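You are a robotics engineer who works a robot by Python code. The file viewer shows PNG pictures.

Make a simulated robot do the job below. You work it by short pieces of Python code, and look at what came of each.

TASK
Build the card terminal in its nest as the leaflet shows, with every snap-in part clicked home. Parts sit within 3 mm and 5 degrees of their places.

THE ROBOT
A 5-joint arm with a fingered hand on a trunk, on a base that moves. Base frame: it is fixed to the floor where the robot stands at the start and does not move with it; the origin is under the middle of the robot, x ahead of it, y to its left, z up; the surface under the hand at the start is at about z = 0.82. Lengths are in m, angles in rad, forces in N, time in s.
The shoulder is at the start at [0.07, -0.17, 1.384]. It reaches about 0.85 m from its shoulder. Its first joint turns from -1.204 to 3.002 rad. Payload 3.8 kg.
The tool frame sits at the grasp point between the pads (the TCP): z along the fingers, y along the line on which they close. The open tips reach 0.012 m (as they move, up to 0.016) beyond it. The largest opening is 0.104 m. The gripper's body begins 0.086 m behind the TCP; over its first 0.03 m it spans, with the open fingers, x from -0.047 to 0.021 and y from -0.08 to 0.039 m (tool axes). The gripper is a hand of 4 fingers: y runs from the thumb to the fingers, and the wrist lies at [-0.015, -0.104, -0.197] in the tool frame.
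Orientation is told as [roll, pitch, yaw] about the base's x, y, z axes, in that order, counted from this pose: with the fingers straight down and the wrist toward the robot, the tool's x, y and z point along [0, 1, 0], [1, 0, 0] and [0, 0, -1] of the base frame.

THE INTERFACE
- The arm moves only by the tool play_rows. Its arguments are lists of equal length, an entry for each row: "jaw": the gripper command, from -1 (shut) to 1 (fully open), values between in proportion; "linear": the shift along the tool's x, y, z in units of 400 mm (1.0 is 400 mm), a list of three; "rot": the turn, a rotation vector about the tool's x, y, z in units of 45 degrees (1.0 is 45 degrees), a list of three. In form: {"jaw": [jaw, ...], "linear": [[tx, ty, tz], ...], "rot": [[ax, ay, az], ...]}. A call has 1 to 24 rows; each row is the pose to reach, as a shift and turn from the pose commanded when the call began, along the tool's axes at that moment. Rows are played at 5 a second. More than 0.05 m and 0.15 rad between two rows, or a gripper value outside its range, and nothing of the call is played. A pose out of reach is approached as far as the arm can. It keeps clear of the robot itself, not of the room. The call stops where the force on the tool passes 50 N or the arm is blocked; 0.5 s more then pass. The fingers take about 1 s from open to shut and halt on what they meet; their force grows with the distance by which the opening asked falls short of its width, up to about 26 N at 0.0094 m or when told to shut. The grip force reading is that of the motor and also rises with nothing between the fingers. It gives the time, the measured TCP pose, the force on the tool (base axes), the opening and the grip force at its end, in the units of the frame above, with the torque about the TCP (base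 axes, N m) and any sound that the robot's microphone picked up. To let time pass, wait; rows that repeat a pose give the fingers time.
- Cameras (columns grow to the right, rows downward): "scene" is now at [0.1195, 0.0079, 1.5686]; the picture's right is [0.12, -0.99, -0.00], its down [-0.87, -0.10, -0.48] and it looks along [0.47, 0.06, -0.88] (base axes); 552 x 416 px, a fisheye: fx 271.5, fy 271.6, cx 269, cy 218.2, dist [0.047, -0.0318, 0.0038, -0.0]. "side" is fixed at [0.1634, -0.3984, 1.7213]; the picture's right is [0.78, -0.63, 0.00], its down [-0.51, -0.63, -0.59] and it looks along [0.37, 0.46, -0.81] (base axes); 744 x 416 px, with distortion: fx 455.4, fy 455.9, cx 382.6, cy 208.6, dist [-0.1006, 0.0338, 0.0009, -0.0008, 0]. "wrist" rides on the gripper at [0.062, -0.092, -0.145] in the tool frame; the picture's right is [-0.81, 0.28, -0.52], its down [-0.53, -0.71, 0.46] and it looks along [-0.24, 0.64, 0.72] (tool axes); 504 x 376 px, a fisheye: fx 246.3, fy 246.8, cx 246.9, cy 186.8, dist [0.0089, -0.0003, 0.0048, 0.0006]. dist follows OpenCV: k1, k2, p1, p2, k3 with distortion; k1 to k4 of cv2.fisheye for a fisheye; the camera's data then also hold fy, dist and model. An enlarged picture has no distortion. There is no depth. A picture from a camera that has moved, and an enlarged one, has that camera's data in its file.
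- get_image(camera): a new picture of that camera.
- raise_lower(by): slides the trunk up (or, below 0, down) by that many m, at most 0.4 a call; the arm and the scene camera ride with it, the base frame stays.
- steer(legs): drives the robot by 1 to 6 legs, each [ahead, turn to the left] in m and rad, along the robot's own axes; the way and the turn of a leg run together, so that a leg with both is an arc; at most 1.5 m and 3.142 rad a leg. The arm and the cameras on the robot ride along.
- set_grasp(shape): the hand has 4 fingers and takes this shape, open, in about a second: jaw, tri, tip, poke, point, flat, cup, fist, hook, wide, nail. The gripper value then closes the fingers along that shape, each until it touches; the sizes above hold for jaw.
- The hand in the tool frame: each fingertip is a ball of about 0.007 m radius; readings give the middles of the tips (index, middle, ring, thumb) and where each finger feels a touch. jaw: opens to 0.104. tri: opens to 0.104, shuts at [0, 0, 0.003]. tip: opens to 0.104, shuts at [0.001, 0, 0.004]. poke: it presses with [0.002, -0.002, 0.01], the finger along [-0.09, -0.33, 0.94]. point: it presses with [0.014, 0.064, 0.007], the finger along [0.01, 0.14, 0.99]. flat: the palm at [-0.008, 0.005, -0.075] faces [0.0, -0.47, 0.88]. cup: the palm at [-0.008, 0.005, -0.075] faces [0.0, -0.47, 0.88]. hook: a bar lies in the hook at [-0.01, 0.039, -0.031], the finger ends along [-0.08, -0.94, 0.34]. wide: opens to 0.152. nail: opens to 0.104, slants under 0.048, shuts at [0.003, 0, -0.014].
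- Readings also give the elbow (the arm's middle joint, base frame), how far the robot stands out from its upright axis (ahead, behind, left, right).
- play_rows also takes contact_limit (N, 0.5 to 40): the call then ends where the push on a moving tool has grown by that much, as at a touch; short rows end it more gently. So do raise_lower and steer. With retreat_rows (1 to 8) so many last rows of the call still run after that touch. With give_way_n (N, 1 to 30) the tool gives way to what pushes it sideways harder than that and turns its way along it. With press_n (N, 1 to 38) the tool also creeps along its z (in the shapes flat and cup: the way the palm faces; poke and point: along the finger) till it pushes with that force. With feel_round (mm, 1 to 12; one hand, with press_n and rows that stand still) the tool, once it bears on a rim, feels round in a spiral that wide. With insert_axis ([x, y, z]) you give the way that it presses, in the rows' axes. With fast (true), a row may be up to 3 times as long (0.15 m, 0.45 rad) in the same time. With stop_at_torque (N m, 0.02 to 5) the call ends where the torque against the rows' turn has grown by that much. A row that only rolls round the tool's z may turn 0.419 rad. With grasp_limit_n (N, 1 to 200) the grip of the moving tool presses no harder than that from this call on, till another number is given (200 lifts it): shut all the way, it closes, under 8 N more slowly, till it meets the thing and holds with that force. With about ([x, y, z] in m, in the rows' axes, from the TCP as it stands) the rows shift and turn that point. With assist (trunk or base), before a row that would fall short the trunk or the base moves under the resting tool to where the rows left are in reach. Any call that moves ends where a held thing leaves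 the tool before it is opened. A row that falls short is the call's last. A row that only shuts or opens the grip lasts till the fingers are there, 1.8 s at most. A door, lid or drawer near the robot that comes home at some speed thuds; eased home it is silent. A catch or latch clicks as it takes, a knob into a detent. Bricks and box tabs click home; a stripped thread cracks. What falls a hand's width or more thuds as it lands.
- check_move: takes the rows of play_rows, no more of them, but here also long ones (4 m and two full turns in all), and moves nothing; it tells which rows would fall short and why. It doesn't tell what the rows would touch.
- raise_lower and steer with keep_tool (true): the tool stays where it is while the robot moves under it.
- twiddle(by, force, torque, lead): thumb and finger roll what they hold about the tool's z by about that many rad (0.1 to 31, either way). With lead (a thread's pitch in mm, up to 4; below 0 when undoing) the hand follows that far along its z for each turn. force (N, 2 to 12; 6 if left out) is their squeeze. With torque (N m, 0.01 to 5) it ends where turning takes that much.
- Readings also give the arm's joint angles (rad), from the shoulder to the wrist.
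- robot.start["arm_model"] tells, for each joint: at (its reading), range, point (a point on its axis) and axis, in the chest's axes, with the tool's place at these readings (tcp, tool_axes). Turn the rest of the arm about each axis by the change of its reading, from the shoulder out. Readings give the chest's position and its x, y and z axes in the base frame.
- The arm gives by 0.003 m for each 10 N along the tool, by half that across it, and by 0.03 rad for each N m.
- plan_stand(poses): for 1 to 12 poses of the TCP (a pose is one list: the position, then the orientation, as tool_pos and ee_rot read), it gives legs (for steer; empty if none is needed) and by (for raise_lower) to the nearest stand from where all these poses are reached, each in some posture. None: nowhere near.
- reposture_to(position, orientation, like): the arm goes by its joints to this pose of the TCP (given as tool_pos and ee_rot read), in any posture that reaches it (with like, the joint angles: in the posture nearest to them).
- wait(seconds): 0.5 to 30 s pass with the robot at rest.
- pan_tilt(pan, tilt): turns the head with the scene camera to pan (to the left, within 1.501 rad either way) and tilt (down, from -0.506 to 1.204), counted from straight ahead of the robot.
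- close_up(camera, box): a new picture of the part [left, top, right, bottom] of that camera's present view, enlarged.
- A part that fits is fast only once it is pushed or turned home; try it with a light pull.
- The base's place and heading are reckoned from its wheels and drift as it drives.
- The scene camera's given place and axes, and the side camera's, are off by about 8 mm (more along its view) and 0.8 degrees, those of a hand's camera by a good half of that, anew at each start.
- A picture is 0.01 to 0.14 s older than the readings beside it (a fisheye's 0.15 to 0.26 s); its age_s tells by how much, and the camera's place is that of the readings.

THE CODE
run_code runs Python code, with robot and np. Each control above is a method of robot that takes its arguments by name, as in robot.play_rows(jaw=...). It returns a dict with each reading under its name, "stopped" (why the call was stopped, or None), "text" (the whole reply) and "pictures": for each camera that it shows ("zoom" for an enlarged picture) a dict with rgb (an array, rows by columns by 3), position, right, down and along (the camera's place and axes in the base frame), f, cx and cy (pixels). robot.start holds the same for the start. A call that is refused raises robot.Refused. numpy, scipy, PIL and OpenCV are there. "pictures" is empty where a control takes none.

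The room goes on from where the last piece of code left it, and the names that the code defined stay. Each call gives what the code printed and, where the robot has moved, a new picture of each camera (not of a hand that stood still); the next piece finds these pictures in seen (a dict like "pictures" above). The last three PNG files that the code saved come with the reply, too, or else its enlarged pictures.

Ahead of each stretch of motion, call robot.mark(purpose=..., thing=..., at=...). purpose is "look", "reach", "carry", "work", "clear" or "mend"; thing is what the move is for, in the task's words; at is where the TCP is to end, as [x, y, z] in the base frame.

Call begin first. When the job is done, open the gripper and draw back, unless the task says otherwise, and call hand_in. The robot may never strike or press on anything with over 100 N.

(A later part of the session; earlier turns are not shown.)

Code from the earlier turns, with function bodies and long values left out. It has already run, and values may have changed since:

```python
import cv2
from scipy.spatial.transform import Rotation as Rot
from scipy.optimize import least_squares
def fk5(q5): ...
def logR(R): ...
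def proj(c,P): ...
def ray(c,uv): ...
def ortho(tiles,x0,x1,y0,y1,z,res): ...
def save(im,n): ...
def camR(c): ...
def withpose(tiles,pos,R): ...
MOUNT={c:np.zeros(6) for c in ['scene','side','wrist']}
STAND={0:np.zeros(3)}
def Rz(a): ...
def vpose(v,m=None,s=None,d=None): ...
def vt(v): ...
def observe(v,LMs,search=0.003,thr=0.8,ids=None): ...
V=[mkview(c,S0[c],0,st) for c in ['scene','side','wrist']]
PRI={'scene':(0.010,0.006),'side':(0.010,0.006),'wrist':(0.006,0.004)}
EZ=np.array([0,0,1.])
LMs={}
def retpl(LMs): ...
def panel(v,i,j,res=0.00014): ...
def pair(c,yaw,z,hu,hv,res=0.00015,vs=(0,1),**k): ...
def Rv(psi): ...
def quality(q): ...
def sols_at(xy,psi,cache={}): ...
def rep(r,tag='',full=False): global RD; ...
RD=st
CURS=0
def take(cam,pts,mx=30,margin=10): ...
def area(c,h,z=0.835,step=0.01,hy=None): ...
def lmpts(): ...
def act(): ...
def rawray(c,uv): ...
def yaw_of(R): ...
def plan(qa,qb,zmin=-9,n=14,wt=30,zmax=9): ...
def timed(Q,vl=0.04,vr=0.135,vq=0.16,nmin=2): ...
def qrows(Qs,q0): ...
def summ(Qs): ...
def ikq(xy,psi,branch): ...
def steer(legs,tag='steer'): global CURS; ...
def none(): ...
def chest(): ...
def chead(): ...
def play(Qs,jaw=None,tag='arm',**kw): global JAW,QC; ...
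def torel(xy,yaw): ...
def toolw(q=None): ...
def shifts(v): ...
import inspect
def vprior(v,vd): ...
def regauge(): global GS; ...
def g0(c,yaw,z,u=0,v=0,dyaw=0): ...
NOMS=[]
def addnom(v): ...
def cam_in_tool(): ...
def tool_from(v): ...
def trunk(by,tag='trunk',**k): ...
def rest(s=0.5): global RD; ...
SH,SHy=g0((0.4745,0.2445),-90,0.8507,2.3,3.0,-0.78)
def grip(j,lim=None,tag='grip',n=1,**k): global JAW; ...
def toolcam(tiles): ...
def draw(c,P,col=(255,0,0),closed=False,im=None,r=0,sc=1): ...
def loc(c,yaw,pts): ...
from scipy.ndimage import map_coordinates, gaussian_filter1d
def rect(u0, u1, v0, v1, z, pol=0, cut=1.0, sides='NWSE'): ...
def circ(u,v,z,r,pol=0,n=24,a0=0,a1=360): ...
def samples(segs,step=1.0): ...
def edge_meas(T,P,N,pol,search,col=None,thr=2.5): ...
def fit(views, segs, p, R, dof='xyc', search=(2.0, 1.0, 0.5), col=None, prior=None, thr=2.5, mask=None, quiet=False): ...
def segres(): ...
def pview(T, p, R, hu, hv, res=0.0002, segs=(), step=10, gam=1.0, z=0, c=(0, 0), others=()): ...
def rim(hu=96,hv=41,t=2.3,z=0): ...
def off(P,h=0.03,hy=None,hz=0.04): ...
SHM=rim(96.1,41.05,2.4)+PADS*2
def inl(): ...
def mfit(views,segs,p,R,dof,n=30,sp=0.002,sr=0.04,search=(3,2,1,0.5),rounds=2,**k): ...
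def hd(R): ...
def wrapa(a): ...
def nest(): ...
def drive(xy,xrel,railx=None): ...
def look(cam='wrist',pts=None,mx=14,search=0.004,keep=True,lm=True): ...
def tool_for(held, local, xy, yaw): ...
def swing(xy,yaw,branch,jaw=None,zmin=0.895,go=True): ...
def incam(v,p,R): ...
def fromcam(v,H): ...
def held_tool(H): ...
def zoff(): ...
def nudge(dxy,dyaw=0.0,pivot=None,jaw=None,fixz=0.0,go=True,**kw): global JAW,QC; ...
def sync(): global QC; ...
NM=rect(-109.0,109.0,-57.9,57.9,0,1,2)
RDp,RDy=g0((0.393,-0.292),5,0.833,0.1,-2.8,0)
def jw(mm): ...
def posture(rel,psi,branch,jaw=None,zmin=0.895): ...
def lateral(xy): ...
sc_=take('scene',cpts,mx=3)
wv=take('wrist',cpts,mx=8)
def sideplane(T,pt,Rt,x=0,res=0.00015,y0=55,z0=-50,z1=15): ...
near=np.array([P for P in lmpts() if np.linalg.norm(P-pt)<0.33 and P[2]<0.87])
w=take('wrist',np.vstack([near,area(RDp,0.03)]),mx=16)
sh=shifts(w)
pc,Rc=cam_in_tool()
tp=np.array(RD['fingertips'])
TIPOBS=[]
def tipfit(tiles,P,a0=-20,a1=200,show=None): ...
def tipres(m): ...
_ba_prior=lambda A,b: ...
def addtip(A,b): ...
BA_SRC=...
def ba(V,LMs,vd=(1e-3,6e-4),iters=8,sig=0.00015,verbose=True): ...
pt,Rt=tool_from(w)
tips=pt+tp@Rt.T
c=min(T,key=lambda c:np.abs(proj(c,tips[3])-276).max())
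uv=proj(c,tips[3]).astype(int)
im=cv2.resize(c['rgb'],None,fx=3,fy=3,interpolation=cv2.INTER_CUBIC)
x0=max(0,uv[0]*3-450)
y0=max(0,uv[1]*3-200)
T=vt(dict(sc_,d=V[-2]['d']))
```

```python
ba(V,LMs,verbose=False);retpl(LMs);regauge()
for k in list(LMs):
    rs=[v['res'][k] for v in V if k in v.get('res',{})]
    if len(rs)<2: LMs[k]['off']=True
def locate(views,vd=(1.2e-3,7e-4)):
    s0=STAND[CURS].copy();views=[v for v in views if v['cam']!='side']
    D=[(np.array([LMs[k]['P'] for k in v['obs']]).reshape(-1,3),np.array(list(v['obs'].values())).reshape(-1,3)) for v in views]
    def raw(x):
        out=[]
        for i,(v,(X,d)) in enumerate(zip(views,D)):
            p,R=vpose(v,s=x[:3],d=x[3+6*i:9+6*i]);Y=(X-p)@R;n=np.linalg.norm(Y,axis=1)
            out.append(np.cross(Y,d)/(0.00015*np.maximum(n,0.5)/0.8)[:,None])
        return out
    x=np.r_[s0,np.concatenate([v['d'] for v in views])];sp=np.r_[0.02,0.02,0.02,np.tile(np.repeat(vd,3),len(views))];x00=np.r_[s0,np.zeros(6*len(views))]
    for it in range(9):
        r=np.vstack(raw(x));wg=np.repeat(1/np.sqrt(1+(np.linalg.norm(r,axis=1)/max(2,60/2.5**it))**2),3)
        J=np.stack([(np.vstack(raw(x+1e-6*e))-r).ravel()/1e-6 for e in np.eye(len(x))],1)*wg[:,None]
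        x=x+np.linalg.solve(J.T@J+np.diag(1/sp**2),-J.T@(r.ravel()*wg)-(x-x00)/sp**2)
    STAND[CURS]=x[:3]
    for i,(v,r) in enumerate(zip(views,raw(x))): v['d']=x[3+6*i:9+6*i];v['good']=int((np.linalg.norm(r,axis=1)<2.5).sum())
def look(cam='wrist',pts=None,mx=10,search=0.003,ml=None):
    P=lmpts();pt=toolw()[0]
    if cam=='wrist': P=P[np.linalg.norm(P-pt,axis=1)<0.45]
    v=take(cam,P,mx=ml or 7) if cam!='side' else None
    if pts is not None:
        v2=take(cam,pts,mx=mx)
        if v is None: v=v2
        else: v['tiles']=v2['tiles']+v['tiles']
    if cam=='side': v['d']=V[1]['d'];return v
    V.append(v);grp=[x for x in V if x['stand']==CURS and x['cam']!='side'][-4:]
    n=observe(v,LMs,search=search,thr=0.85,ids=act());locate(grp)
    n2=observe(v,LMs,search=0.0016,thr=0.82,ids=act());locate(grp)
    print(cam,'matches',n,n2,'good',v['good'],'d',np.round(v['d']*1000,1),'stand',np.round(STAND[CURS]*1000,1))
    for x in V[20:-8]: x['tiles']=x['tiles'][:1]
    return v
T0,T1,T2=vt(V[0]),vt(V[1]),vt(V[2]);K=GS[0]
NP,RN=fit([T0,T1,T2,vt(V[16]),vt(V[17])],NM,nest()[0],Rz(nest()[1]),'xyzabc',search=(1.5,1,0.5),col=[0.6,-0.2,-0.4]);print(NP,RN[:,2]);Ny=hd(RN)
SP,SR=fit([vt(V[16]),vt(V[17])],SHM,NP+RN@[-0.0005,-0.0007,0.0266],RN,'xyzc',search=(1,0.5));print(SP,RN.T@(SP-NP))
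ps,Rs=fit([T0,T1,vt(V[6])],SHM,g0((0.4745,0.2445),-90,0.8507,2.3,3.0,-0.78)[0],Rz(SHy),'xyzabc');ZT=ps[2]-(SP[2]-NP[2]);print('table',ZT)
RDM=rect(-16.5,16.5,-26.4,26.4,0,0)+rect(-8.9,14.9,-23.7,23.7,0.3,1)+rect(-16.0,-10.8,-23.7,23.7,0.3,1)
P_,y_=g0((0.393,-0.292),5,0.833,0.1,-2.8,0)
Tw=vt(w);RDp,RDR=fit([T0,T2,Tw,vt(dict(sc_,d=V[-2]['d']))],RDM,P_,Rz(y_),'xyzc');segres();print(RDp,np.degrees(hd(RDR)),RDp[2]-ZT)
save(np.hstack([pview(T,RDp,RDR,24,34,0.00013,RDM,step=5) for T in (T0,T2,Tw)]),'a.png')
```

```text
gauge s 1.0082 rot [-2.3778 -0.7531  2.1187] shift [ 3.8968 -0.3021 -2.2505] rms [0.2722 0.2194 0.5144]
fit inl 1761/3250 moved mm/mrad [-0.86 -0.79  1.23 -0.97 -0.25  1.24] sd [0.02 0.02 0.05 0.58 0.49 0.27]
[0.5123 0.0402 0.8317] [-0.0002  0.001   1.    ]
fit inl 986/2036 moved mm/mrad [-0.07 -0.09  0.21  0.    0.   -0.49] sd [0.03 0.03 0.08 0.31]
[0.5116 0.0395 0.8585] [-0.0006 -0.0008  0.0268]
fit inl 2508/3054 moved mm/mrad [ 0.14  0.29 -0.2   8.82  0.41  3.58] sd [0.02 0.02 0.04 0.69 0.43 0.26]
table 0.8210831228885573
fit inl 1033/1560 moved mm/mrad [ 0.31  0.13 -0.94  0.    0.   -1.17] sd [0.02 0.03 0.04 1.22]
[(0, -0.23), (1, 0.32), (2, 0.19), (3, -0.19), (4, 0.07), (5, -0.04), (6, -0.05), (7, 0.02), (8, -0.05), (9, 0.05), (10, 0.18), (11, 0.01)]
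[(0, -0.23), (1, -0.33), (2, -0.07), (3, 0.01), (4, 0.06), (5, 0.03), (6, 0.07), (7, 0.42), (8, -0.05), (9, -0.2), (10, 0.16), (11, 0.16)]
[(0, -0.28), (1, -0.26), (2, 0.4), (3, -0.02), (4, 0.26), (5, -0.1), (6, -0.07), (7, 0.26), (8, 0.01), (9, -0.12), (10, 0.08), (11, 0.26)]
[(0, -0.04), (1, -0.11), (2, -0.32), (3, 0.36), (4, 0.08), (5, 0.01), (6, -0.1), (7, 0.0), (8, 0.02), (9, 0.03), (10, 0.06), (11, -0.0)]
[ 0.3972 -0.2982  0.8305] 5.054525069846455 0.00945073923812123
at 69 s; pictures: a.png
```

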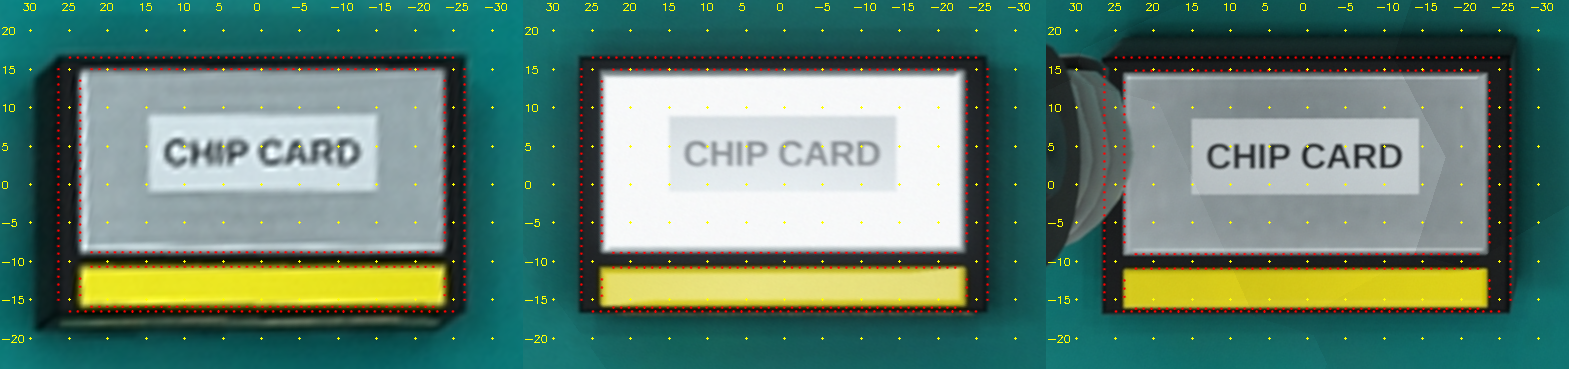

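```python
def ztex(Ta,Tb,c,h=0.02,zs=np.arange(0.815,0.830,0.0005)):
    out=[]
    for z in zs:
        f=[]
        for T in (Ta,Tb):
            a=ortho(T,c[0]-h,c[0]+h,c[1]-h,c[1]+h,z,0.0004).astype(np.float32).sum(2);a=cv2.GaussianBlur(a,(0,0),2)-cv2.GaussianBlur(a,(0,0),8);f.append(a[10:-10,10:-10].ravel())
        out.append(np.corrcoef(*f)[0,1])
    return round(zs[np.argmax(out)],4),round(max(out),2)
for c in [(0.44,-0.335),(0.41,-0.24),(0.5,-0.33),(0.46,-0.15)]: print(c,ztex(T0,T2,c),ztex(T0,Tw,c))
for c in [(0.41,0.28),(0.55,0.3),(0.45,0.4)]: print(c,ztex(T0,vt(V[6]),c),ztex(T1,vt(V[6]),c))
print(RDR.T@(Tw[0]['position']-RDp),RDR.T@(T0[0]['position']-RDp))
save(np.hstack([pview(T,RDp,RDR,24,34,0.00013,rect(-16.5,16.5,-26.4,26.4,-8),step=5,gam=0.5,z=-8) for T in (T0,vt(dict(sc_,d=V[-2]['d'])),Tw)]),'a.png')
```

```text
(0.44, -0.335) (np.float64(0.821), np.float64(0.55)) (np.float64(0.8205), np.float64(0.05))
(0.41, -0.24) (np.float64(0.815), np.float64(0.16)) (np.float64(0.8245), np.float64(0.16))
(0.5, -0.33) (np.float64(0.8225), np.float64(0.44)) (np.float64(0.83), np.float64(0.12))
(0.46, -0.15) (np.float64(0.827), np.float64(0.68)) (np.float64(0.824), np.float64(0.14))
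(0.41, 0.28) (np.float64(0.83), np.float64(-0.01)) (np.float64(0.8295), np.float64(-0.04))
(0.55, 0.3) (np.float64(0.8265), np.float64(0.12)) (np.float64(0.83), np.float64(0.01))
(0.45, 0.4) (np.float64(0.829), np.float64(0.08)) (np.float64(0.829), np.float64(0.13))
[ 0.0892 -0.0514  0.2155] [-0.2496  0.3163  0.7482]
at 69 s; pictures: a.png
```

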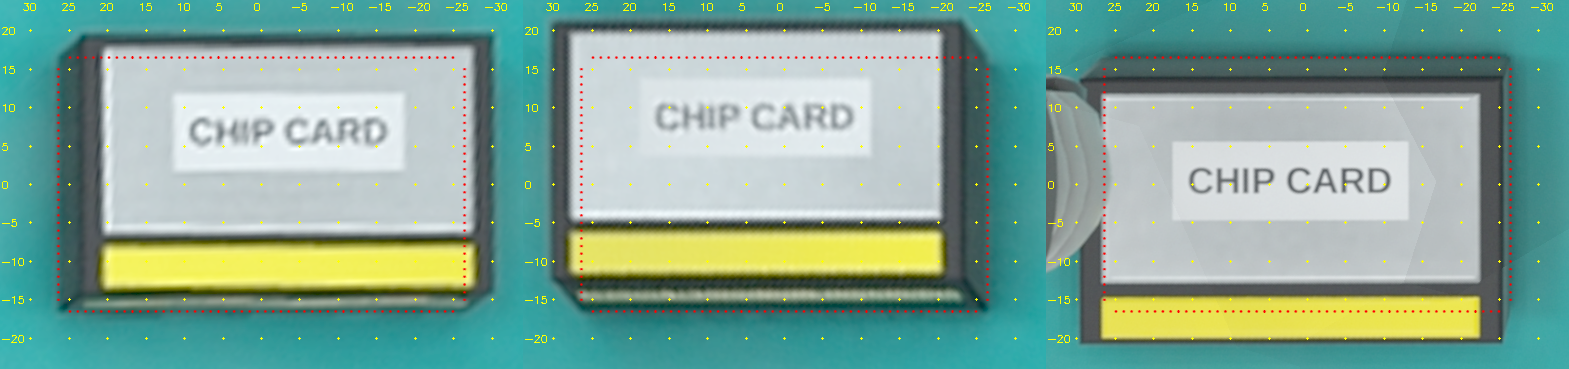

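```python
ZT=0.8222
def tipmid():
    t=np.array(RD['fingertips']);return (t[0]+t[3])/2
def aim(w,target,yaw,jaw=None,tol=0.0004,mid=None,go=True):
    pt,Rt=tool_from(w);m=tipmid() if mid is None else np.array(mid);M=pt+Rt@m;dy=wrapa(yaw-yaw_of(Rt));d=np.array(target[:2])-M[:2]
    if np.linalg.norm(d)<tol and abs(dy)<0.006: print('no nudge',d*1000,dy);return M[2]
    return M[2]+nudge(d,dy,pivot=(M,pt),jaw=jaw,go=go)
def down(d,lim=3):
    r=trunk(-d,contact_limit=lim)
    if r['stopped']: sync()
    return r
z=aim(w,RDp,hd(RDR)+np.pi);print('tip z',z)
down(z-(ZT+0.007)+0.001);rest()
w=look('wrist',area(RDp,0.03),mx=6);v=look('scene',area(RDp,0.03),mx=2,ml=5)
pt,Rt=tool_from(w);print('tips',pt+np.array(RD['fingertips'])[[0,3]]@Rt.T)
Tw=vt(w);p,R=fit([Tw],RDM,RDp,RDR,'xyzc');print('part in tool',Rt.T@(p-pt)*1000,np.degrees(wrapa(hd(R)-yaw_of(Rt))))
save(np.hstack([pview(T,p,R,34,34,0.00015,RDM,step=5) for T in (Tw,vt(v))]),'a.png')
```

```text
nudge [ 0.78 -8.39] yaw -0.13 dz -13.47
nudge t=69.4 pos [0.4042, -0.3014, 0.8866] rot [0.001, 0.002, -3.038] F [-0.1, 0.3, -0.7] M [-0.05, 0.01, 0.02] w 0.0454 g 0.0 | joints allow a turn about the tool's z of: [0.175, -0.175]
  dq [-1.  1.  1. -1. -3.]
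tip z 0.8830469478086753
trunk t=73.2 pos [0.4027, -0.3011, 0.8324] rot [0.001, 0.004, -3.038] F [0.4, 0.9, 0.2] M [-0.01, 0.04, -0.03] w 0.0454 g 0.0 
  chest z 1.1641 moved -0.0549 dq [-3.  1.  1. -3. -3.]
rest [0.4027, -0.3012, 0.8324] w 0.0454 g 0.1 ['mean force: [0.12, -0.05, 0.82]', 'touch: [[0.0034, 0.0319, 0.0124], -, -, -]']
wrist matches 6 6 good 6 d [ 0.1  0.6 -1.5 -0.7 -0.5 -0.6] stand [ -1.7   9.7 -14.6]
scene matches 83 159 good 150 d [ 0.7  0.1 -0.4 -0.7 -0.7 -1. ] stand [ -1.8   9.9 -14.7]
tips [[ 0.3672 -0.3011  0.8295]
 [ 0.4279 -0.2957  0.8298]]
fit inl 211/390 moved mm/mrad [-1.62  0.45 -2.06  0.    0.    0.46] sd [0.24 0.1  0.38 2.81]
part in tool [-0.7012  1.2128  4.8381] 179.9142852295016
at 74 s; pictures: scene, wrist, side, a.png
```

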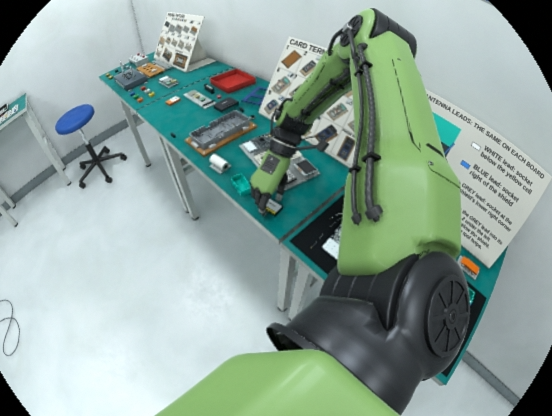

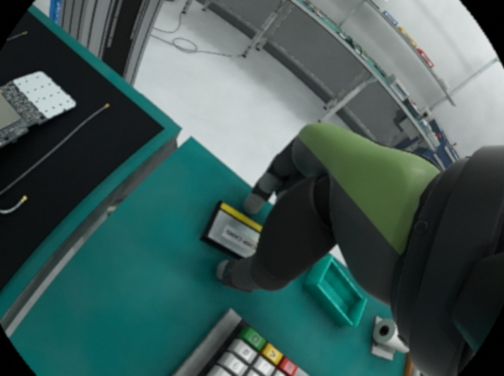

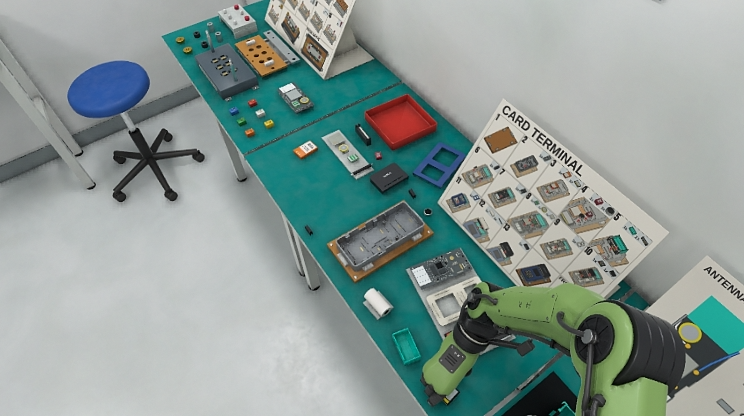

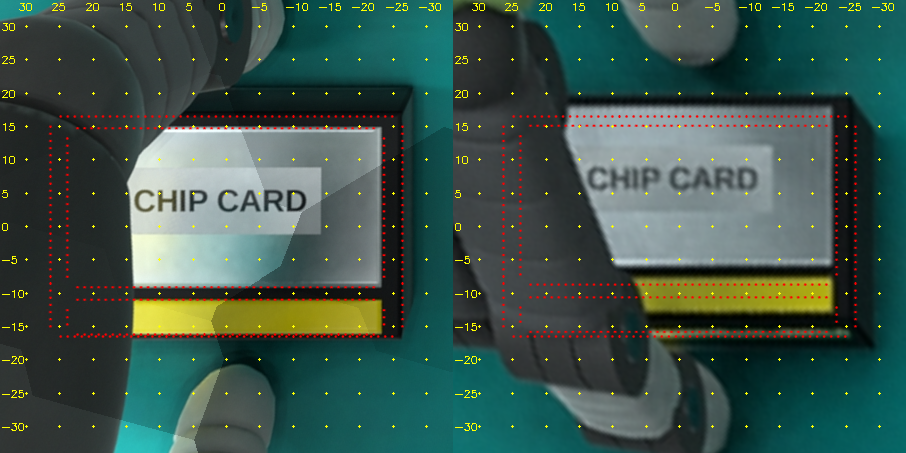

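```python
p,R=fit([Tw,vt(v)],RDM,RDp,RDR,'xyzc');print('part in tool',Rt.T@(p-pt)*1000)
grip(-1,8)
robot.mark(purpose='carry',thing='card reader',at=[0.458,0.043,0.848])
trunk(0.06);rest();print(RD['fingertips'])
pt,Rt=toolw();w=look('wrist',area(pt,0.03,z=pt[2]),mx=6);v=look('scene',area(pt,0.03,z=pt[2]),mx=2,ml=5)
pt2,Rt2=tool_from(w);Tw=vt(w);Tv=vt(v)
p2,R2=mfit([Tw,Tv],RDM,p+[0,0,0.06],R,'xyzabc',n=8,sp=0.001,sr=0.03,search=(1.5,1,0.5),rounds=1)
print('in tool',Rt2.T@(p2-pt2)*1000,'yaw',np.degrees(wrapa(hd(R2)-yaw_of(Rt2))),'up',R2.T@EZ)
save(np.hstack([pview(T,p2,R2,34,34,0.00015,RDM,step=5) for T in (Tw,Tv)]),'a.png')
```

```text
fit inl 375/780 moved mm/mrad [-0.13 -0.06  0.21  0.    0.    1.19] sd [0.03 0.06 0.05 2.6 ]
part in tool [-0.1926 -0.2776  2.567 ]
grip t=74.6 pos [0.4024, -0.3014, 0.8328] rot [0.001, 0.004, -3.038] F [1.4, -0.3, 0.8] M [-0.01, 0.05, 0.04] w 0.03 g 7.0 | mean force: [0.11, 0.04, 0.99] | touch: [[0.0011, 0.0234, 0.0088], -, -, [-0.0003, -0.0166, 0.0045]] | joints allow a turn about the tool's z of: [0.175, 0.0]
  tips [[0.4, 24.0, 4.8], [-9.1, -4.1, -47.9], [-25.1, -7.6, -55.4], [-0.2, -23.5, 3.1]]
trunk t=75.9 pos [0.4036, -0.3018, 0.8909] rot [0.001, 0.004, -3.038] F [0.1, 0.1, -0.2] M [-0.02, -0.02, 0.01] w 0.0317 g 7.8 | touch: [[0.0011, 0.0178, 0.0033], -, -, [0.0006, -0.0162, 0.0036]]
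  chest z 1.2237 moved 0.0595 dq [-3.  1.  1. -5. -3.]
rest [0.4031, -0.3016, 0.8924] w 0.0317 g 8.5 ['mean force: [-0.04, -0.15, -0.05]', 'touch: [[0.0012, 0.0185, 0.0039], -, -, [0.0002, -0.0162, 0.0035]]']
[[0.0013, 0.0229, 0.0034], [-0.0084, -0.0028, -0.0581], [-0.0244, -0.0036, -0.0657], [-0.0003, -0.0212, 0.0036]]
wrist matches 8 11 good 10 d [ 0.2 -0.5 -0.6 -0.   0.1  0.3] stand [ -1.8   9.7 -14.3]
scene matches 86 153 good 146 d [ 0.6  0.1 -0.2 -0.7 -0.6 -0.9] stand [ -2.1   9.8 -14.5]
fit inl 314/780 moved mm/mrad [-0.    0.    0.    0.22  0.55  0.17] sd [0.04 0.06 0.06 4.38 4.63 2.6 ]
in tool [0.3694 0.7565 1.9266] yaw -179.54650364176482 up [-0.0034 -0.0079  1.    ]
at 76 s; pictures: scene, wrist, side, a.png
```

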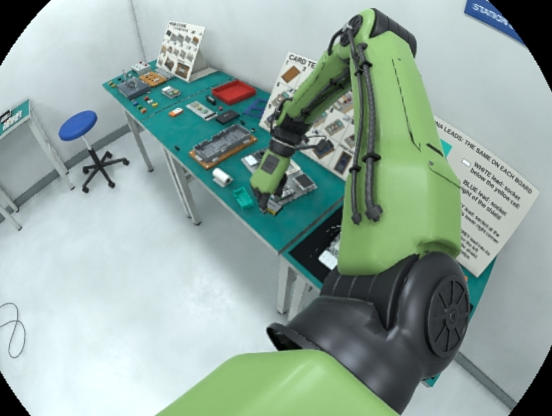

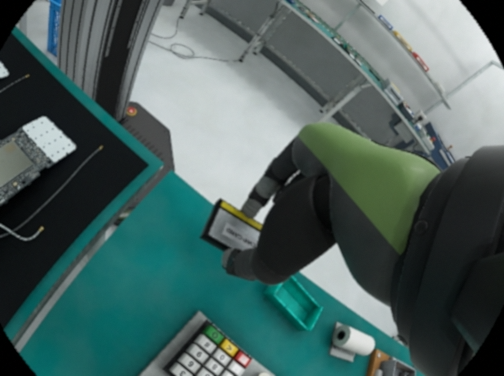

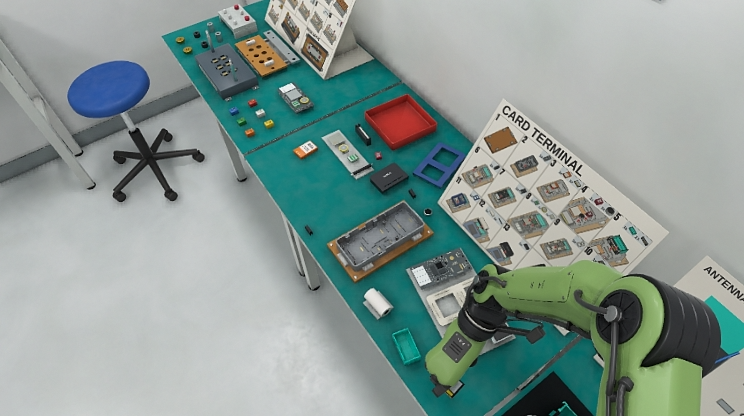

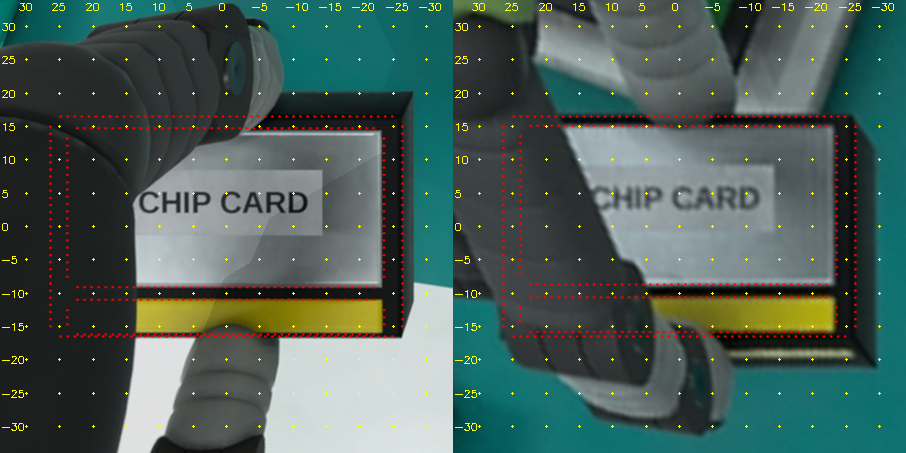

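```python
HC=incam(w,p2,R2);off(RDp,0.022,0.032)
def shl(u,v,z=0): return SP+SR@(np.array([u,v,z])*K/1000)
def pre(xy,yaw,xrel,branch='fan'):
    lat=lateral(xy);qb=ikq((xrel,lat),wrapa(yaw-chead()),branch);print('lat %.3f'%lat,qb,'tcp z',fk5(qb)[0][2]+chest()[0][2],quality(qb))
xy,ty,dz=tool_for(held_tool(HC),(0,0,-8),shl(-53,0),hd(SR));pre(xy,ty,0.42)
drive(xy,0.425);rest();v=look('scene',search=0.012)
pre(xy,ty,torel(xy,0)[0][0])
swing(xy,ty,'fan',zmin=0.88);rest()
pt,Rt=toolw();w=look('wrist',np.vstack([area(pt,0.03,z=pt[2]),area(SP,0.1,hy=0.04,z=0.85,step=0.02)]),mx=14);v=look('scene',area(SP,0.1,hy=0.04,z=0.86,step=0.02),mx=4,ml=5)
Tw=vt(w);Tv=vt(v);sp,sr=fit([Tw],SHM,SP,SR,'xyzc',search=(1.5,1,0.5));fit([Tv],SHM,SP,SR,'xyzc',search=(1.5,1,0.5))
save(np.hstack([pview(T,sp,sr,100,45,0.00018,SHM,z=-23.3,step=5) for T in (Tw,Tv)]),'a.png')
```

```text
lat -0.395 [-0.9989  2.1914  1.4377  0.9661  0.8205] tcp z 0.8968891176624917 (np.float64(0.10749120833447458), array([1.475 , 0.0116]), np.float64(0.15299398323324498))
drive 0.330 turn 0.000 lat 0.001
steer t=79.0 pos [0.4175, 0.0365, 0.8915] rot [0.003, 0.003, -3.027] F [0.5, 0.4, 0.1] M [-0.01, -0.03, 0.02] w 0.0293 g 8.2 | touch: [[-0.0002, 0.0178, 0.0042], -, -, [0.0009, -0.0162, 0.0034]]
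  odo [0.0457, -0.3658, 1.526] chest [0.0457, -0.3591, 1.2241] q [-1.007, 2.276, 0.0, 1.553, 0.0, 0.911, 0.745]
rest [0.4175, 0.0361, 0.8918] w 0.0293 g 8.2 ['mean force: [0.0, 0.11, -0.14]', 'touch: [[0.0005, 0.0176, 0.0044], -, -, [0.0016, -0.0156, 0.0032]]']
scene matches 104 106 good 97 d [ 1.7  0.7 -0.5  0.  -0.1 -0.1] stand [ -3.4   1.5 -18.2]
lat -0.399 [-0.9851  2.1992  1.4128  0.9972  0.8375] tcp z 0.9073613059734743 (np.float64(0.10426965209306398), array([ 1.5757, -0.0137]), np.float64(0.1668114067009856))
4 rows; min [ 0.4143 -0.3991 -0.3285] max [ 0.4267 -0.3604 -0.3167] tilt 0.0
goal rel [ 0.4267 -0.3991] psi 89.5 [-0.9851  2.1992  1.4128  0.9972  0.8375] z 0.907 zmin 0.896 slope [ 1.5757 -0.0137]
arm t=80.8 pos [0.4625, 0.0488, 0.9045] rot [0.0, 0.001, 3.099] F [0.0, -0.7, -0.6] M [0.03, 0.0, -0.01] w 0.0298 g 8.0 | touch: [[-0.0006, 0.0177, 0.0042], -, -, [-0.0001, -0.0169, 0.0027]] | joints allow a turn about the tool's z of: [0.0, -0.175]
  dq [-5. -0. -1. -0. -8.] chest z 1.2241
rest [0.4628, 0.0487, 0.9044] w 0.0298 g 8.3 ['mean force: [-0.33, 0.02, -0.52]', 'touch: [[-0.001, 0.0186, 0.0042], -, -, [0.0002, -0.0154, 0.0026]]']
wrist matches 20 19 good 14 d [ 1.2 -1.7  0.7  0.1  0.8 -0.4] stand [ -2.6   1.8 -17.4]
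scene matches 109 113 good 105 d [ 0.7  0.4  0.2 -0.1 -0.4 -0.5] stand [ -2.6   1.9 -17.6]
fit inl 642/1018 moved mm/mrad [0.51 0.35 0.   0.   0.   1.57] sd [0.04 0.03 0.08 0.38]
fit inl 641/1018 moved mm/mrad [-0.4  -0.44  0.08  0.    0.    0.76] sd [0.13 0.1  0.19 0.45]
at 81 s; pictures: scene, wrist, side, a.png
```

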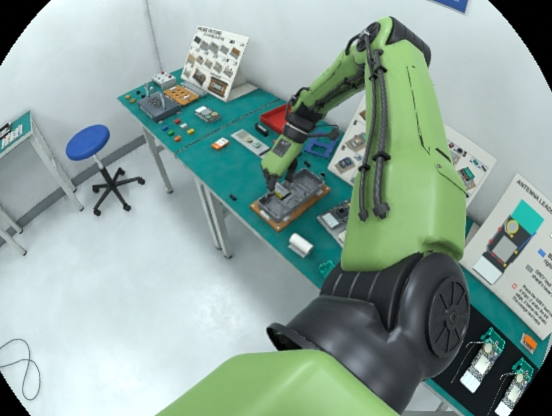

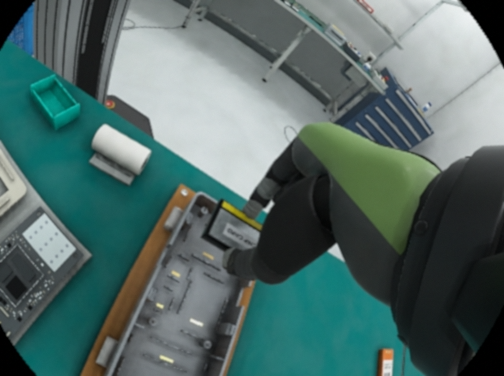

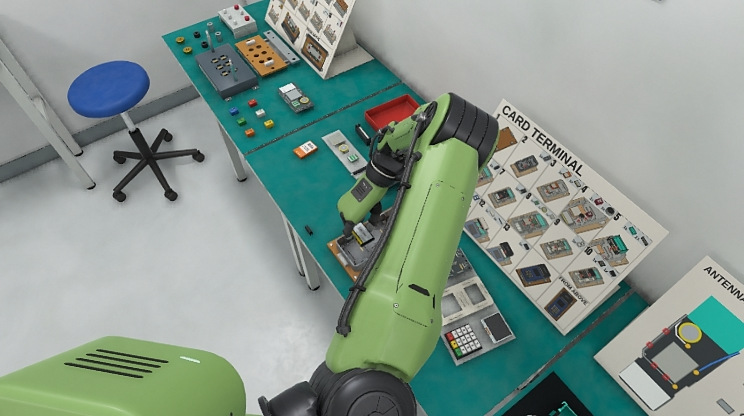

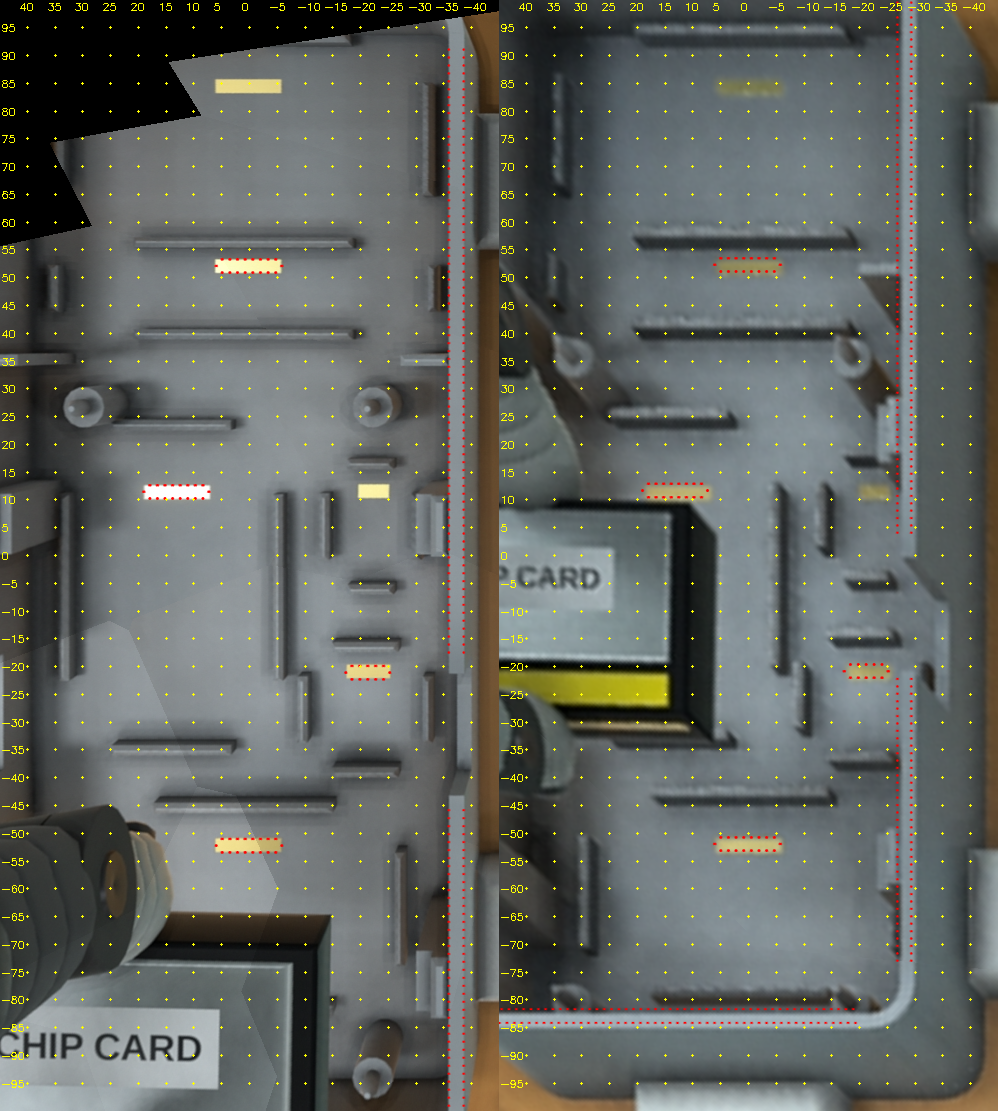

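```python
def reg(v,model=None,quiet=True,dof='xyzabc'):
    T=vt(v);p,R=fit([T],SHM if model is None else model,SP,SR,dof,search=(1.5,1,0.5),prior=dict(x=0.001,y=0.001,z=0.0004,a=0.0004,b=0.0003,c=0.002),quiet=quiet)
    D=SR@R.T;pc,Rc=vpose(v);print(' reg',v['cam'],'inl',inl(),'shift',np.round(SR.T@(p-SP)*1000,2),np.round(logR(SR.T@R)*1000,1))
    return withpose(v['tiles'],SP+D@(pc-p),D@Rc)
def tool_T(T):
    pc,Rc=cam_in_tool();Rt=camR(T[0])@Rc.T;return T[0]['position']-Rt@pc,Rt
def from_T(T,H): return T[0]['position']+camR(T[0])@H[0],camR(T[0])@H[1]
def in_T(T,p,R): return camR(T[0]).T@(p-T[0]['position']),camR(T[0]).T@R
def inshell(p,R,local=(0,0,0)):
    P=SR.T@(p+R@(np.array(local)*K/1000)-SP)/K*1000;Q=SR.T@R
    print(' in shell',np.round(P,2),'yaw %.2f'%np.degrees(hd(Q)),'slope u,v %.1f %.1f deg'%(np.degrees(Q[2,0]),np.degrees(Q[2,1])));return P
Tw=reg(w);Tv=reg(v);pt,Rt=tool_T(Tw)
p2,R2=mfit([Tw,Tv],RDM,*from_T(Tw,HC),'xyzabc',n=8,sp=0.001,sr=0.03,search=(1.5,1,0.5),rounds=1);inshell(p2,R2,(0,0,-8))
print('in tool',Rt.T@(p2-pt)*1000,RD['fingertips'],'zoff',zoff())
save(np.hstack([pview(T,p2,R2,34,34,0.00017,RDM,step=5) for T in (Tw,Tv)]),'a.png')
```

```text
reg wrist inl 653 shift [0.51 0.35 0.01] [ 0.1 -0.   1.5]
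 reg scene inl 658 shift [-0.35 -0.41  0.01] [ 0.  -0.   0.6]
fit inl 348/780 moved mm/mrad [-0.02 -0.01  0.   -1.16 -2.36 -0.07] sd [0.04 0.06 0.05 3.69 4.34 2.41]
 in shell [-51.51  -3.43  36.91] yaw -1.26 slope u,v 0.8 -0.2 deg
in tool [1.8641 0.7004 1.7007] [[-0.0015, 0.0228, 0.0041], [-0.0091, -0.0018, -0.0583], [-0.0244, -0.0036, -0.0657], [-0.0002, -0.0207, 0.0028]] zoff -0.0022065438392248893
at 81 s; pictures: a.png
```

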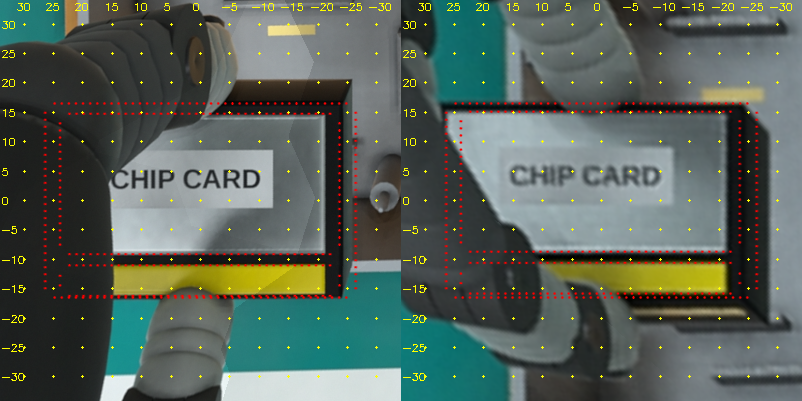

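```python
RDM=rect(-16.5,16.5,-26.4,26.4,0,-1)+rect(-8.9,14.8,-23.6,23.6,0.3,1,sides='NSE')+rect(-15.9,-10.8,-23.6,23.6,0.3,1,sides='NSE')+rect(-0.9,8.9,-14.6,14.6,0.3,1)+rect(-8.9,14.8,-23.6,23.6,0.3,1,sides='E')*2
p2,R2=mfit([Tw,Tv],RDM,p2+R2@[0,0.0022,0],R2,'xyzabc',n=6,sp=0.0007,sr=0.02,search=(1,0.5),rounds=1);inshell(p2,R2,(0,0,-8));print('in tool',Rt.T@(p2-pt)*1000)
HC=in_T(Tw,p2,R2)
def align(p,R,local,u,v,pt,yaw=0.0,useyaw=True,jaw=None,go=True):
    B=p+R@(np.array(local)*K/1000);zo=zoff();zo=zo if abs(zo)>0.001 else 0.0
    dz=nudge(shl(u,v)-B,wrapa(hd(SR)+np.radians(yaw)-hd(R)) if useyaw else 0.0,pivot=(B,pt),fixz=zo,jaw=jaw,go=go)
    h=(B[2]+dz-SP[2])/K*1000;print(' height in shell now %.2f'%h);return h
h=align(p2,R2,(0,0,-8),-53,0.1,pt)
trunk((-14-h)/1000*K);rest()
def look2(extra=0.03,side=False):
    global w,v,Tw,Tv,pt,Rt
    p=toolw()[0];w=look('wrist',np.vstack([area(p,extra,z=p[2]-0.005),area(SP,0.1,hy=0.04,z=0.85,step=0.02)]),mx=14,ml=4)
    v=look('scene',area(SP,0.1,hy=0.04,z=0.86,step=0.02),mx=4,ml=3);Tw=reg(w);Tv=reg(v);pt,Rt=tool_T(Tw)
    tp=np.array(RD['fingertips'])[[0,3]];print(' tips in shell',np.round((pt+tp@Rt.T-SP)@SR/K*1000,1).tolist(),'tool yaw %.2f'%np.degrees(wrapa(yaw_of(Rt)-hd(SR))))
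look2()
p2,R2=mfit([Tw,Tv],RDM,*from_T(Tw,HC),'xyzabc',n=6,sp=0.001,sr=0.02,search=(1.5,1,0.5),rounds=1);inshell(p2,R2,(0,0,-8))
save(np.hstack([pview(T,p2,R2,45,40,0.00017,RDM,step=5) for T in (Tw,Tv)]),'a.png')
```

```text
fit inl 534/952 moved mm/mrad [-0.   -0.02  0.01 -0.83 -0.11 -0.37] sd [0.03 0.05 0.05 3.37 3.31 2.12]
 in shell [-51.47  -1.26  36.93] yaw -1.33 slope u,v 1.0 -0.2 deg
in tool [-0.3257  0.6832  1.675 ]
nudge [-1.45  1.44] yaw 1.33 dz 2.74
nudge t=82.5 pos [0.4605, 0.0521, 0.9099] rot [0.001, -0.002, 3.118] F [0.3, -0.3, -0.2] M [-0.03, 0.01, -0.01] w 0.0298 g 8.1 | touch: [[-0.0008, 0.0184, 0.0042], -, -, [0.0006, -0.0154, 0.0031]] | joints allow a turn about the tool's z of: [0.0, -0.175]
  dq [-0. -0. -1.  2. -1.]
 height in shell now 41.83
trunk t=83.8 pos [0.4597, 0.0517, 0.8542] rot [-0.003, 0.003, 3.117] F [0.3, -0.4, -0.9] M [0.02, -0.04, 0.01] w 0.0284 g 7.8 | touch: [[0.0008, 0.0179, 0.0039], -, -, [-0.0013, -0.0161, 0.0028]]
  chest z 1.168 moved -0.0561 dq [-0.  2. -0. -3. -1.]
rest [0.4598, 0.0516, 0.8537] w 0.0291 g 8.0 ['mean force: [0.03, -0.26, -0.53]', 'touch: [[-0.0005, 0.0177, 0.0044], -, -, [-0.0007, -0.0158, 0.0026]]']
wrist matches 12 11 good 7 d [ 1.  -1.7  0.5  0.2  0.3 -1.3] stand [ -2.3   1.9 -17.4]
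scene matches 84 100 good 90 d [ 0.9  0.7  0.2 -0.4 -0.  -0.8] stand [ -2.1   2.  -17.4]
 reg wrist inl 549 shift [ 0.46  0.38 -0.15] [ 0.1 -0.1  1.3]
 reg scene inl 669 shift [-0.32 -0.33 -0.1 ] [0.1 0.1 0.2]
 tips in shell [[-75.9, 0.9, -8.3], [-32.4, 1.2, -6.3]] tool yaw -179.09
fit inl 492/952 moved mm/mrad [ 0.    0.   -0.    0.13  0.19  0.06] sd [0.03 0.04 0.04 3.33 3.71 2.08]
 in shell [-53.52   1.17 -13.59] yaw 0.78 slope u,v 0.3 0.1 deg
at 84 s; pictures: scene, wrist, side, a.png
```

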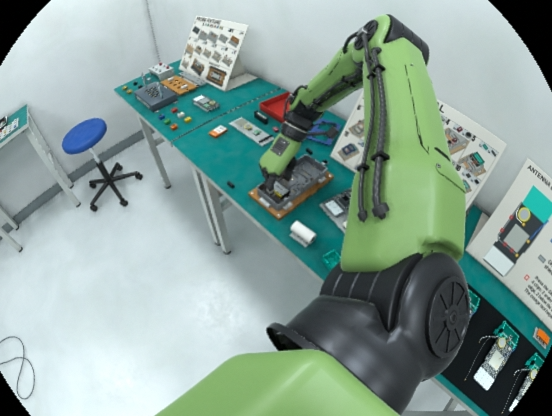

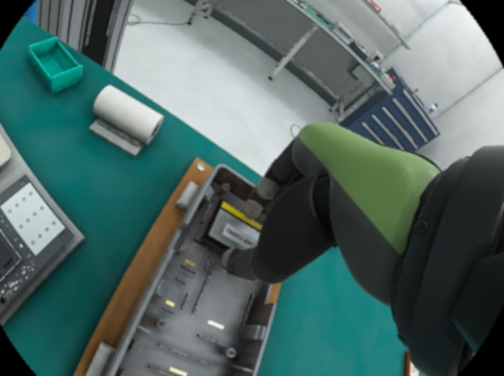

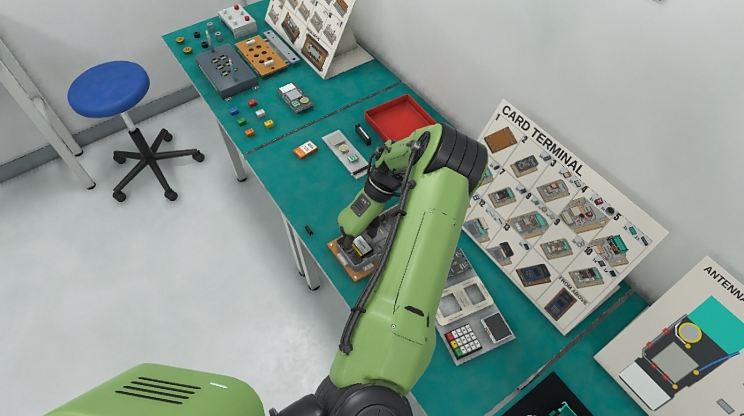

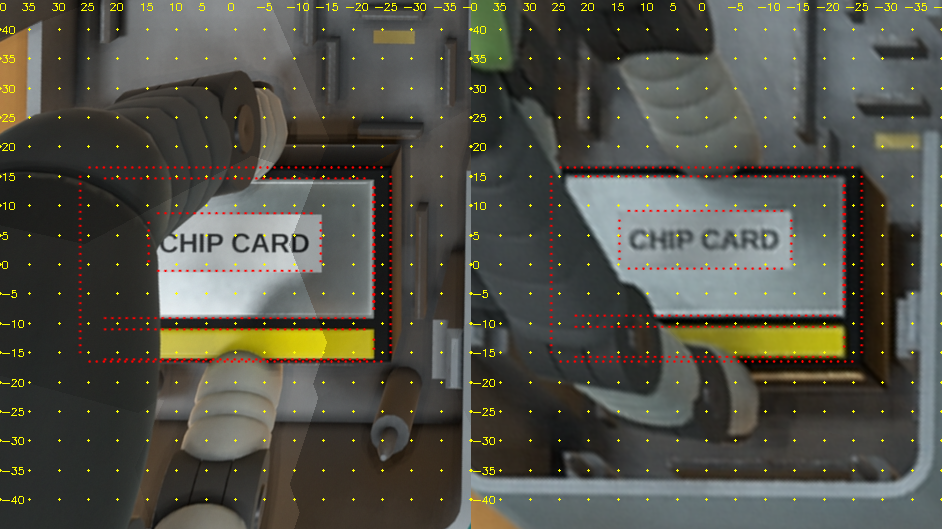

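```python
HC=in_T(Tw,p2,R2)
h=align(p2,R2,(0,0,-8),-52.5,0.1,pt)
down((h+21.0)/1000*K,3);rest()
r=grip(jw(38));rest()
look2()
p2,R2=mfit([Tw,Tv],RDM,*from_T(Tw,HC),'xyzabc',n=10,sp=0.001,sr=0.05,search=(2,1,0.5),rounds=1);inshell(p2,R2,(0,0,-8))
save(np.hstack([pview(T,p2,R2,45,40,0.00017,RDM,step=5) for T in (Tw,Tv)]),'a.png')
```

```text
nudge [ 0.96 -1.13] yaw -0.78 dz -2.06
nudge t=84.7 pos [0.4615, 0.0508, 0.8519] rot [0.001, 0.0, 3.11] F [0.3, -0.2, 0.0] M [-0.04, -0.02, -0.02] w 0.0291 g 8.1 | touch: [[0.0, 0.0185, 0.0038], -, -, [-0.0006, -0.0164, 0.0034]] | joints allow a turn about the tool's z of: [0.0, -0.175]
  dq [-2.  4. -1.  2. -3.]
 height in shell now -15.64
trunk t=85.8 pos [0.4621, 0.0494, 0.8482] rot [-0.001, 0.0, 3.11] F [-0.8, -0.2, 1.1] M [0.01, -0.01, 0.01] w 0.0295 g 8.6 | touch: [[0.0002, 0.0179, 0.004], -, -, [-0.0006, -0.0162, 0.0032]] | stopped: the force on the tool changed by as much as was asked; the commanded pose is now the measured one
  chest z 1.1639 moved -0.0040 dq [-2.  4. -3.  2. -5.]
rest [0.4621, 0.0494, 0.8481] w 0.0295 g 8.0 ['mean force: [0.01, 0.05, 1.36]', 'touch: [[0.0, 0.0183, 0.0035], -, -, [0.0, -0.0162, 0.0033]]']
grip t=87.4 pos [0.4623, 0.0492, 0.8477] rot [0.001, 0.0, 3.11] F [0.6, 0.5, 1.0] M [-0.02, 0.01, -0.01] w 0.0381 g 0.1 | mean force: [0.3, -0.04, 0.81] | touch: [[0.0033, 0.0277, 0.0119], -, -, -] | joints allow a turn about the tool's z of: [0.0, -0.175]
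  tips [[0.3, 26.1, 4.3], [-9.1, -1.8, -58.3], [-24.4, -3.6, -65.7], [-0.1, -26.1, 3.9]]
rest [0.4624, 0.0493, 0.8478] w 0.0386 g 0.1 ['mean force: [0.7, -0.08, 0.68]', 'touch: [[0.0042, 0.0276, 0.0117], -, -, -]']
wrist matches 17 16 good 5 d [ 3.   0.9  0.2 -0.  -0.8 -0.9] stand [ -2.2   1.8 -17.6]
scene matches 46 99 good 91 d [ 0.8  0.3  0.2 -0.4 -0.5 -1. ] stand [ -2.2   1.7 -17.6]
 reg wrist inl 545 shift [ 0.46  0.26 -0.3 ] [ 0.1 -0.1  1.3]
 reg scene inl 597 shift [-0.25 -0.33 -0.28] [0.  0.1 0.4]
 tips in shell [[-77.5, -0.6, -13.2], [-25.8, 0.1, -12.8]] tool yaw -179.61
fit inl 573/952 moved mm/mrad [ 0.   -0.   -0.   -0.01 -0.1   0.04] sd [0.03 0.04 0.04 3.09 2.92 1.93]
 in shell [-52.4   -2.34 -19.32] yaw -0.23 slope u,v 9.5 -0.0 deg
at 88 s; pictures: scene, wrist, side, a.png
```

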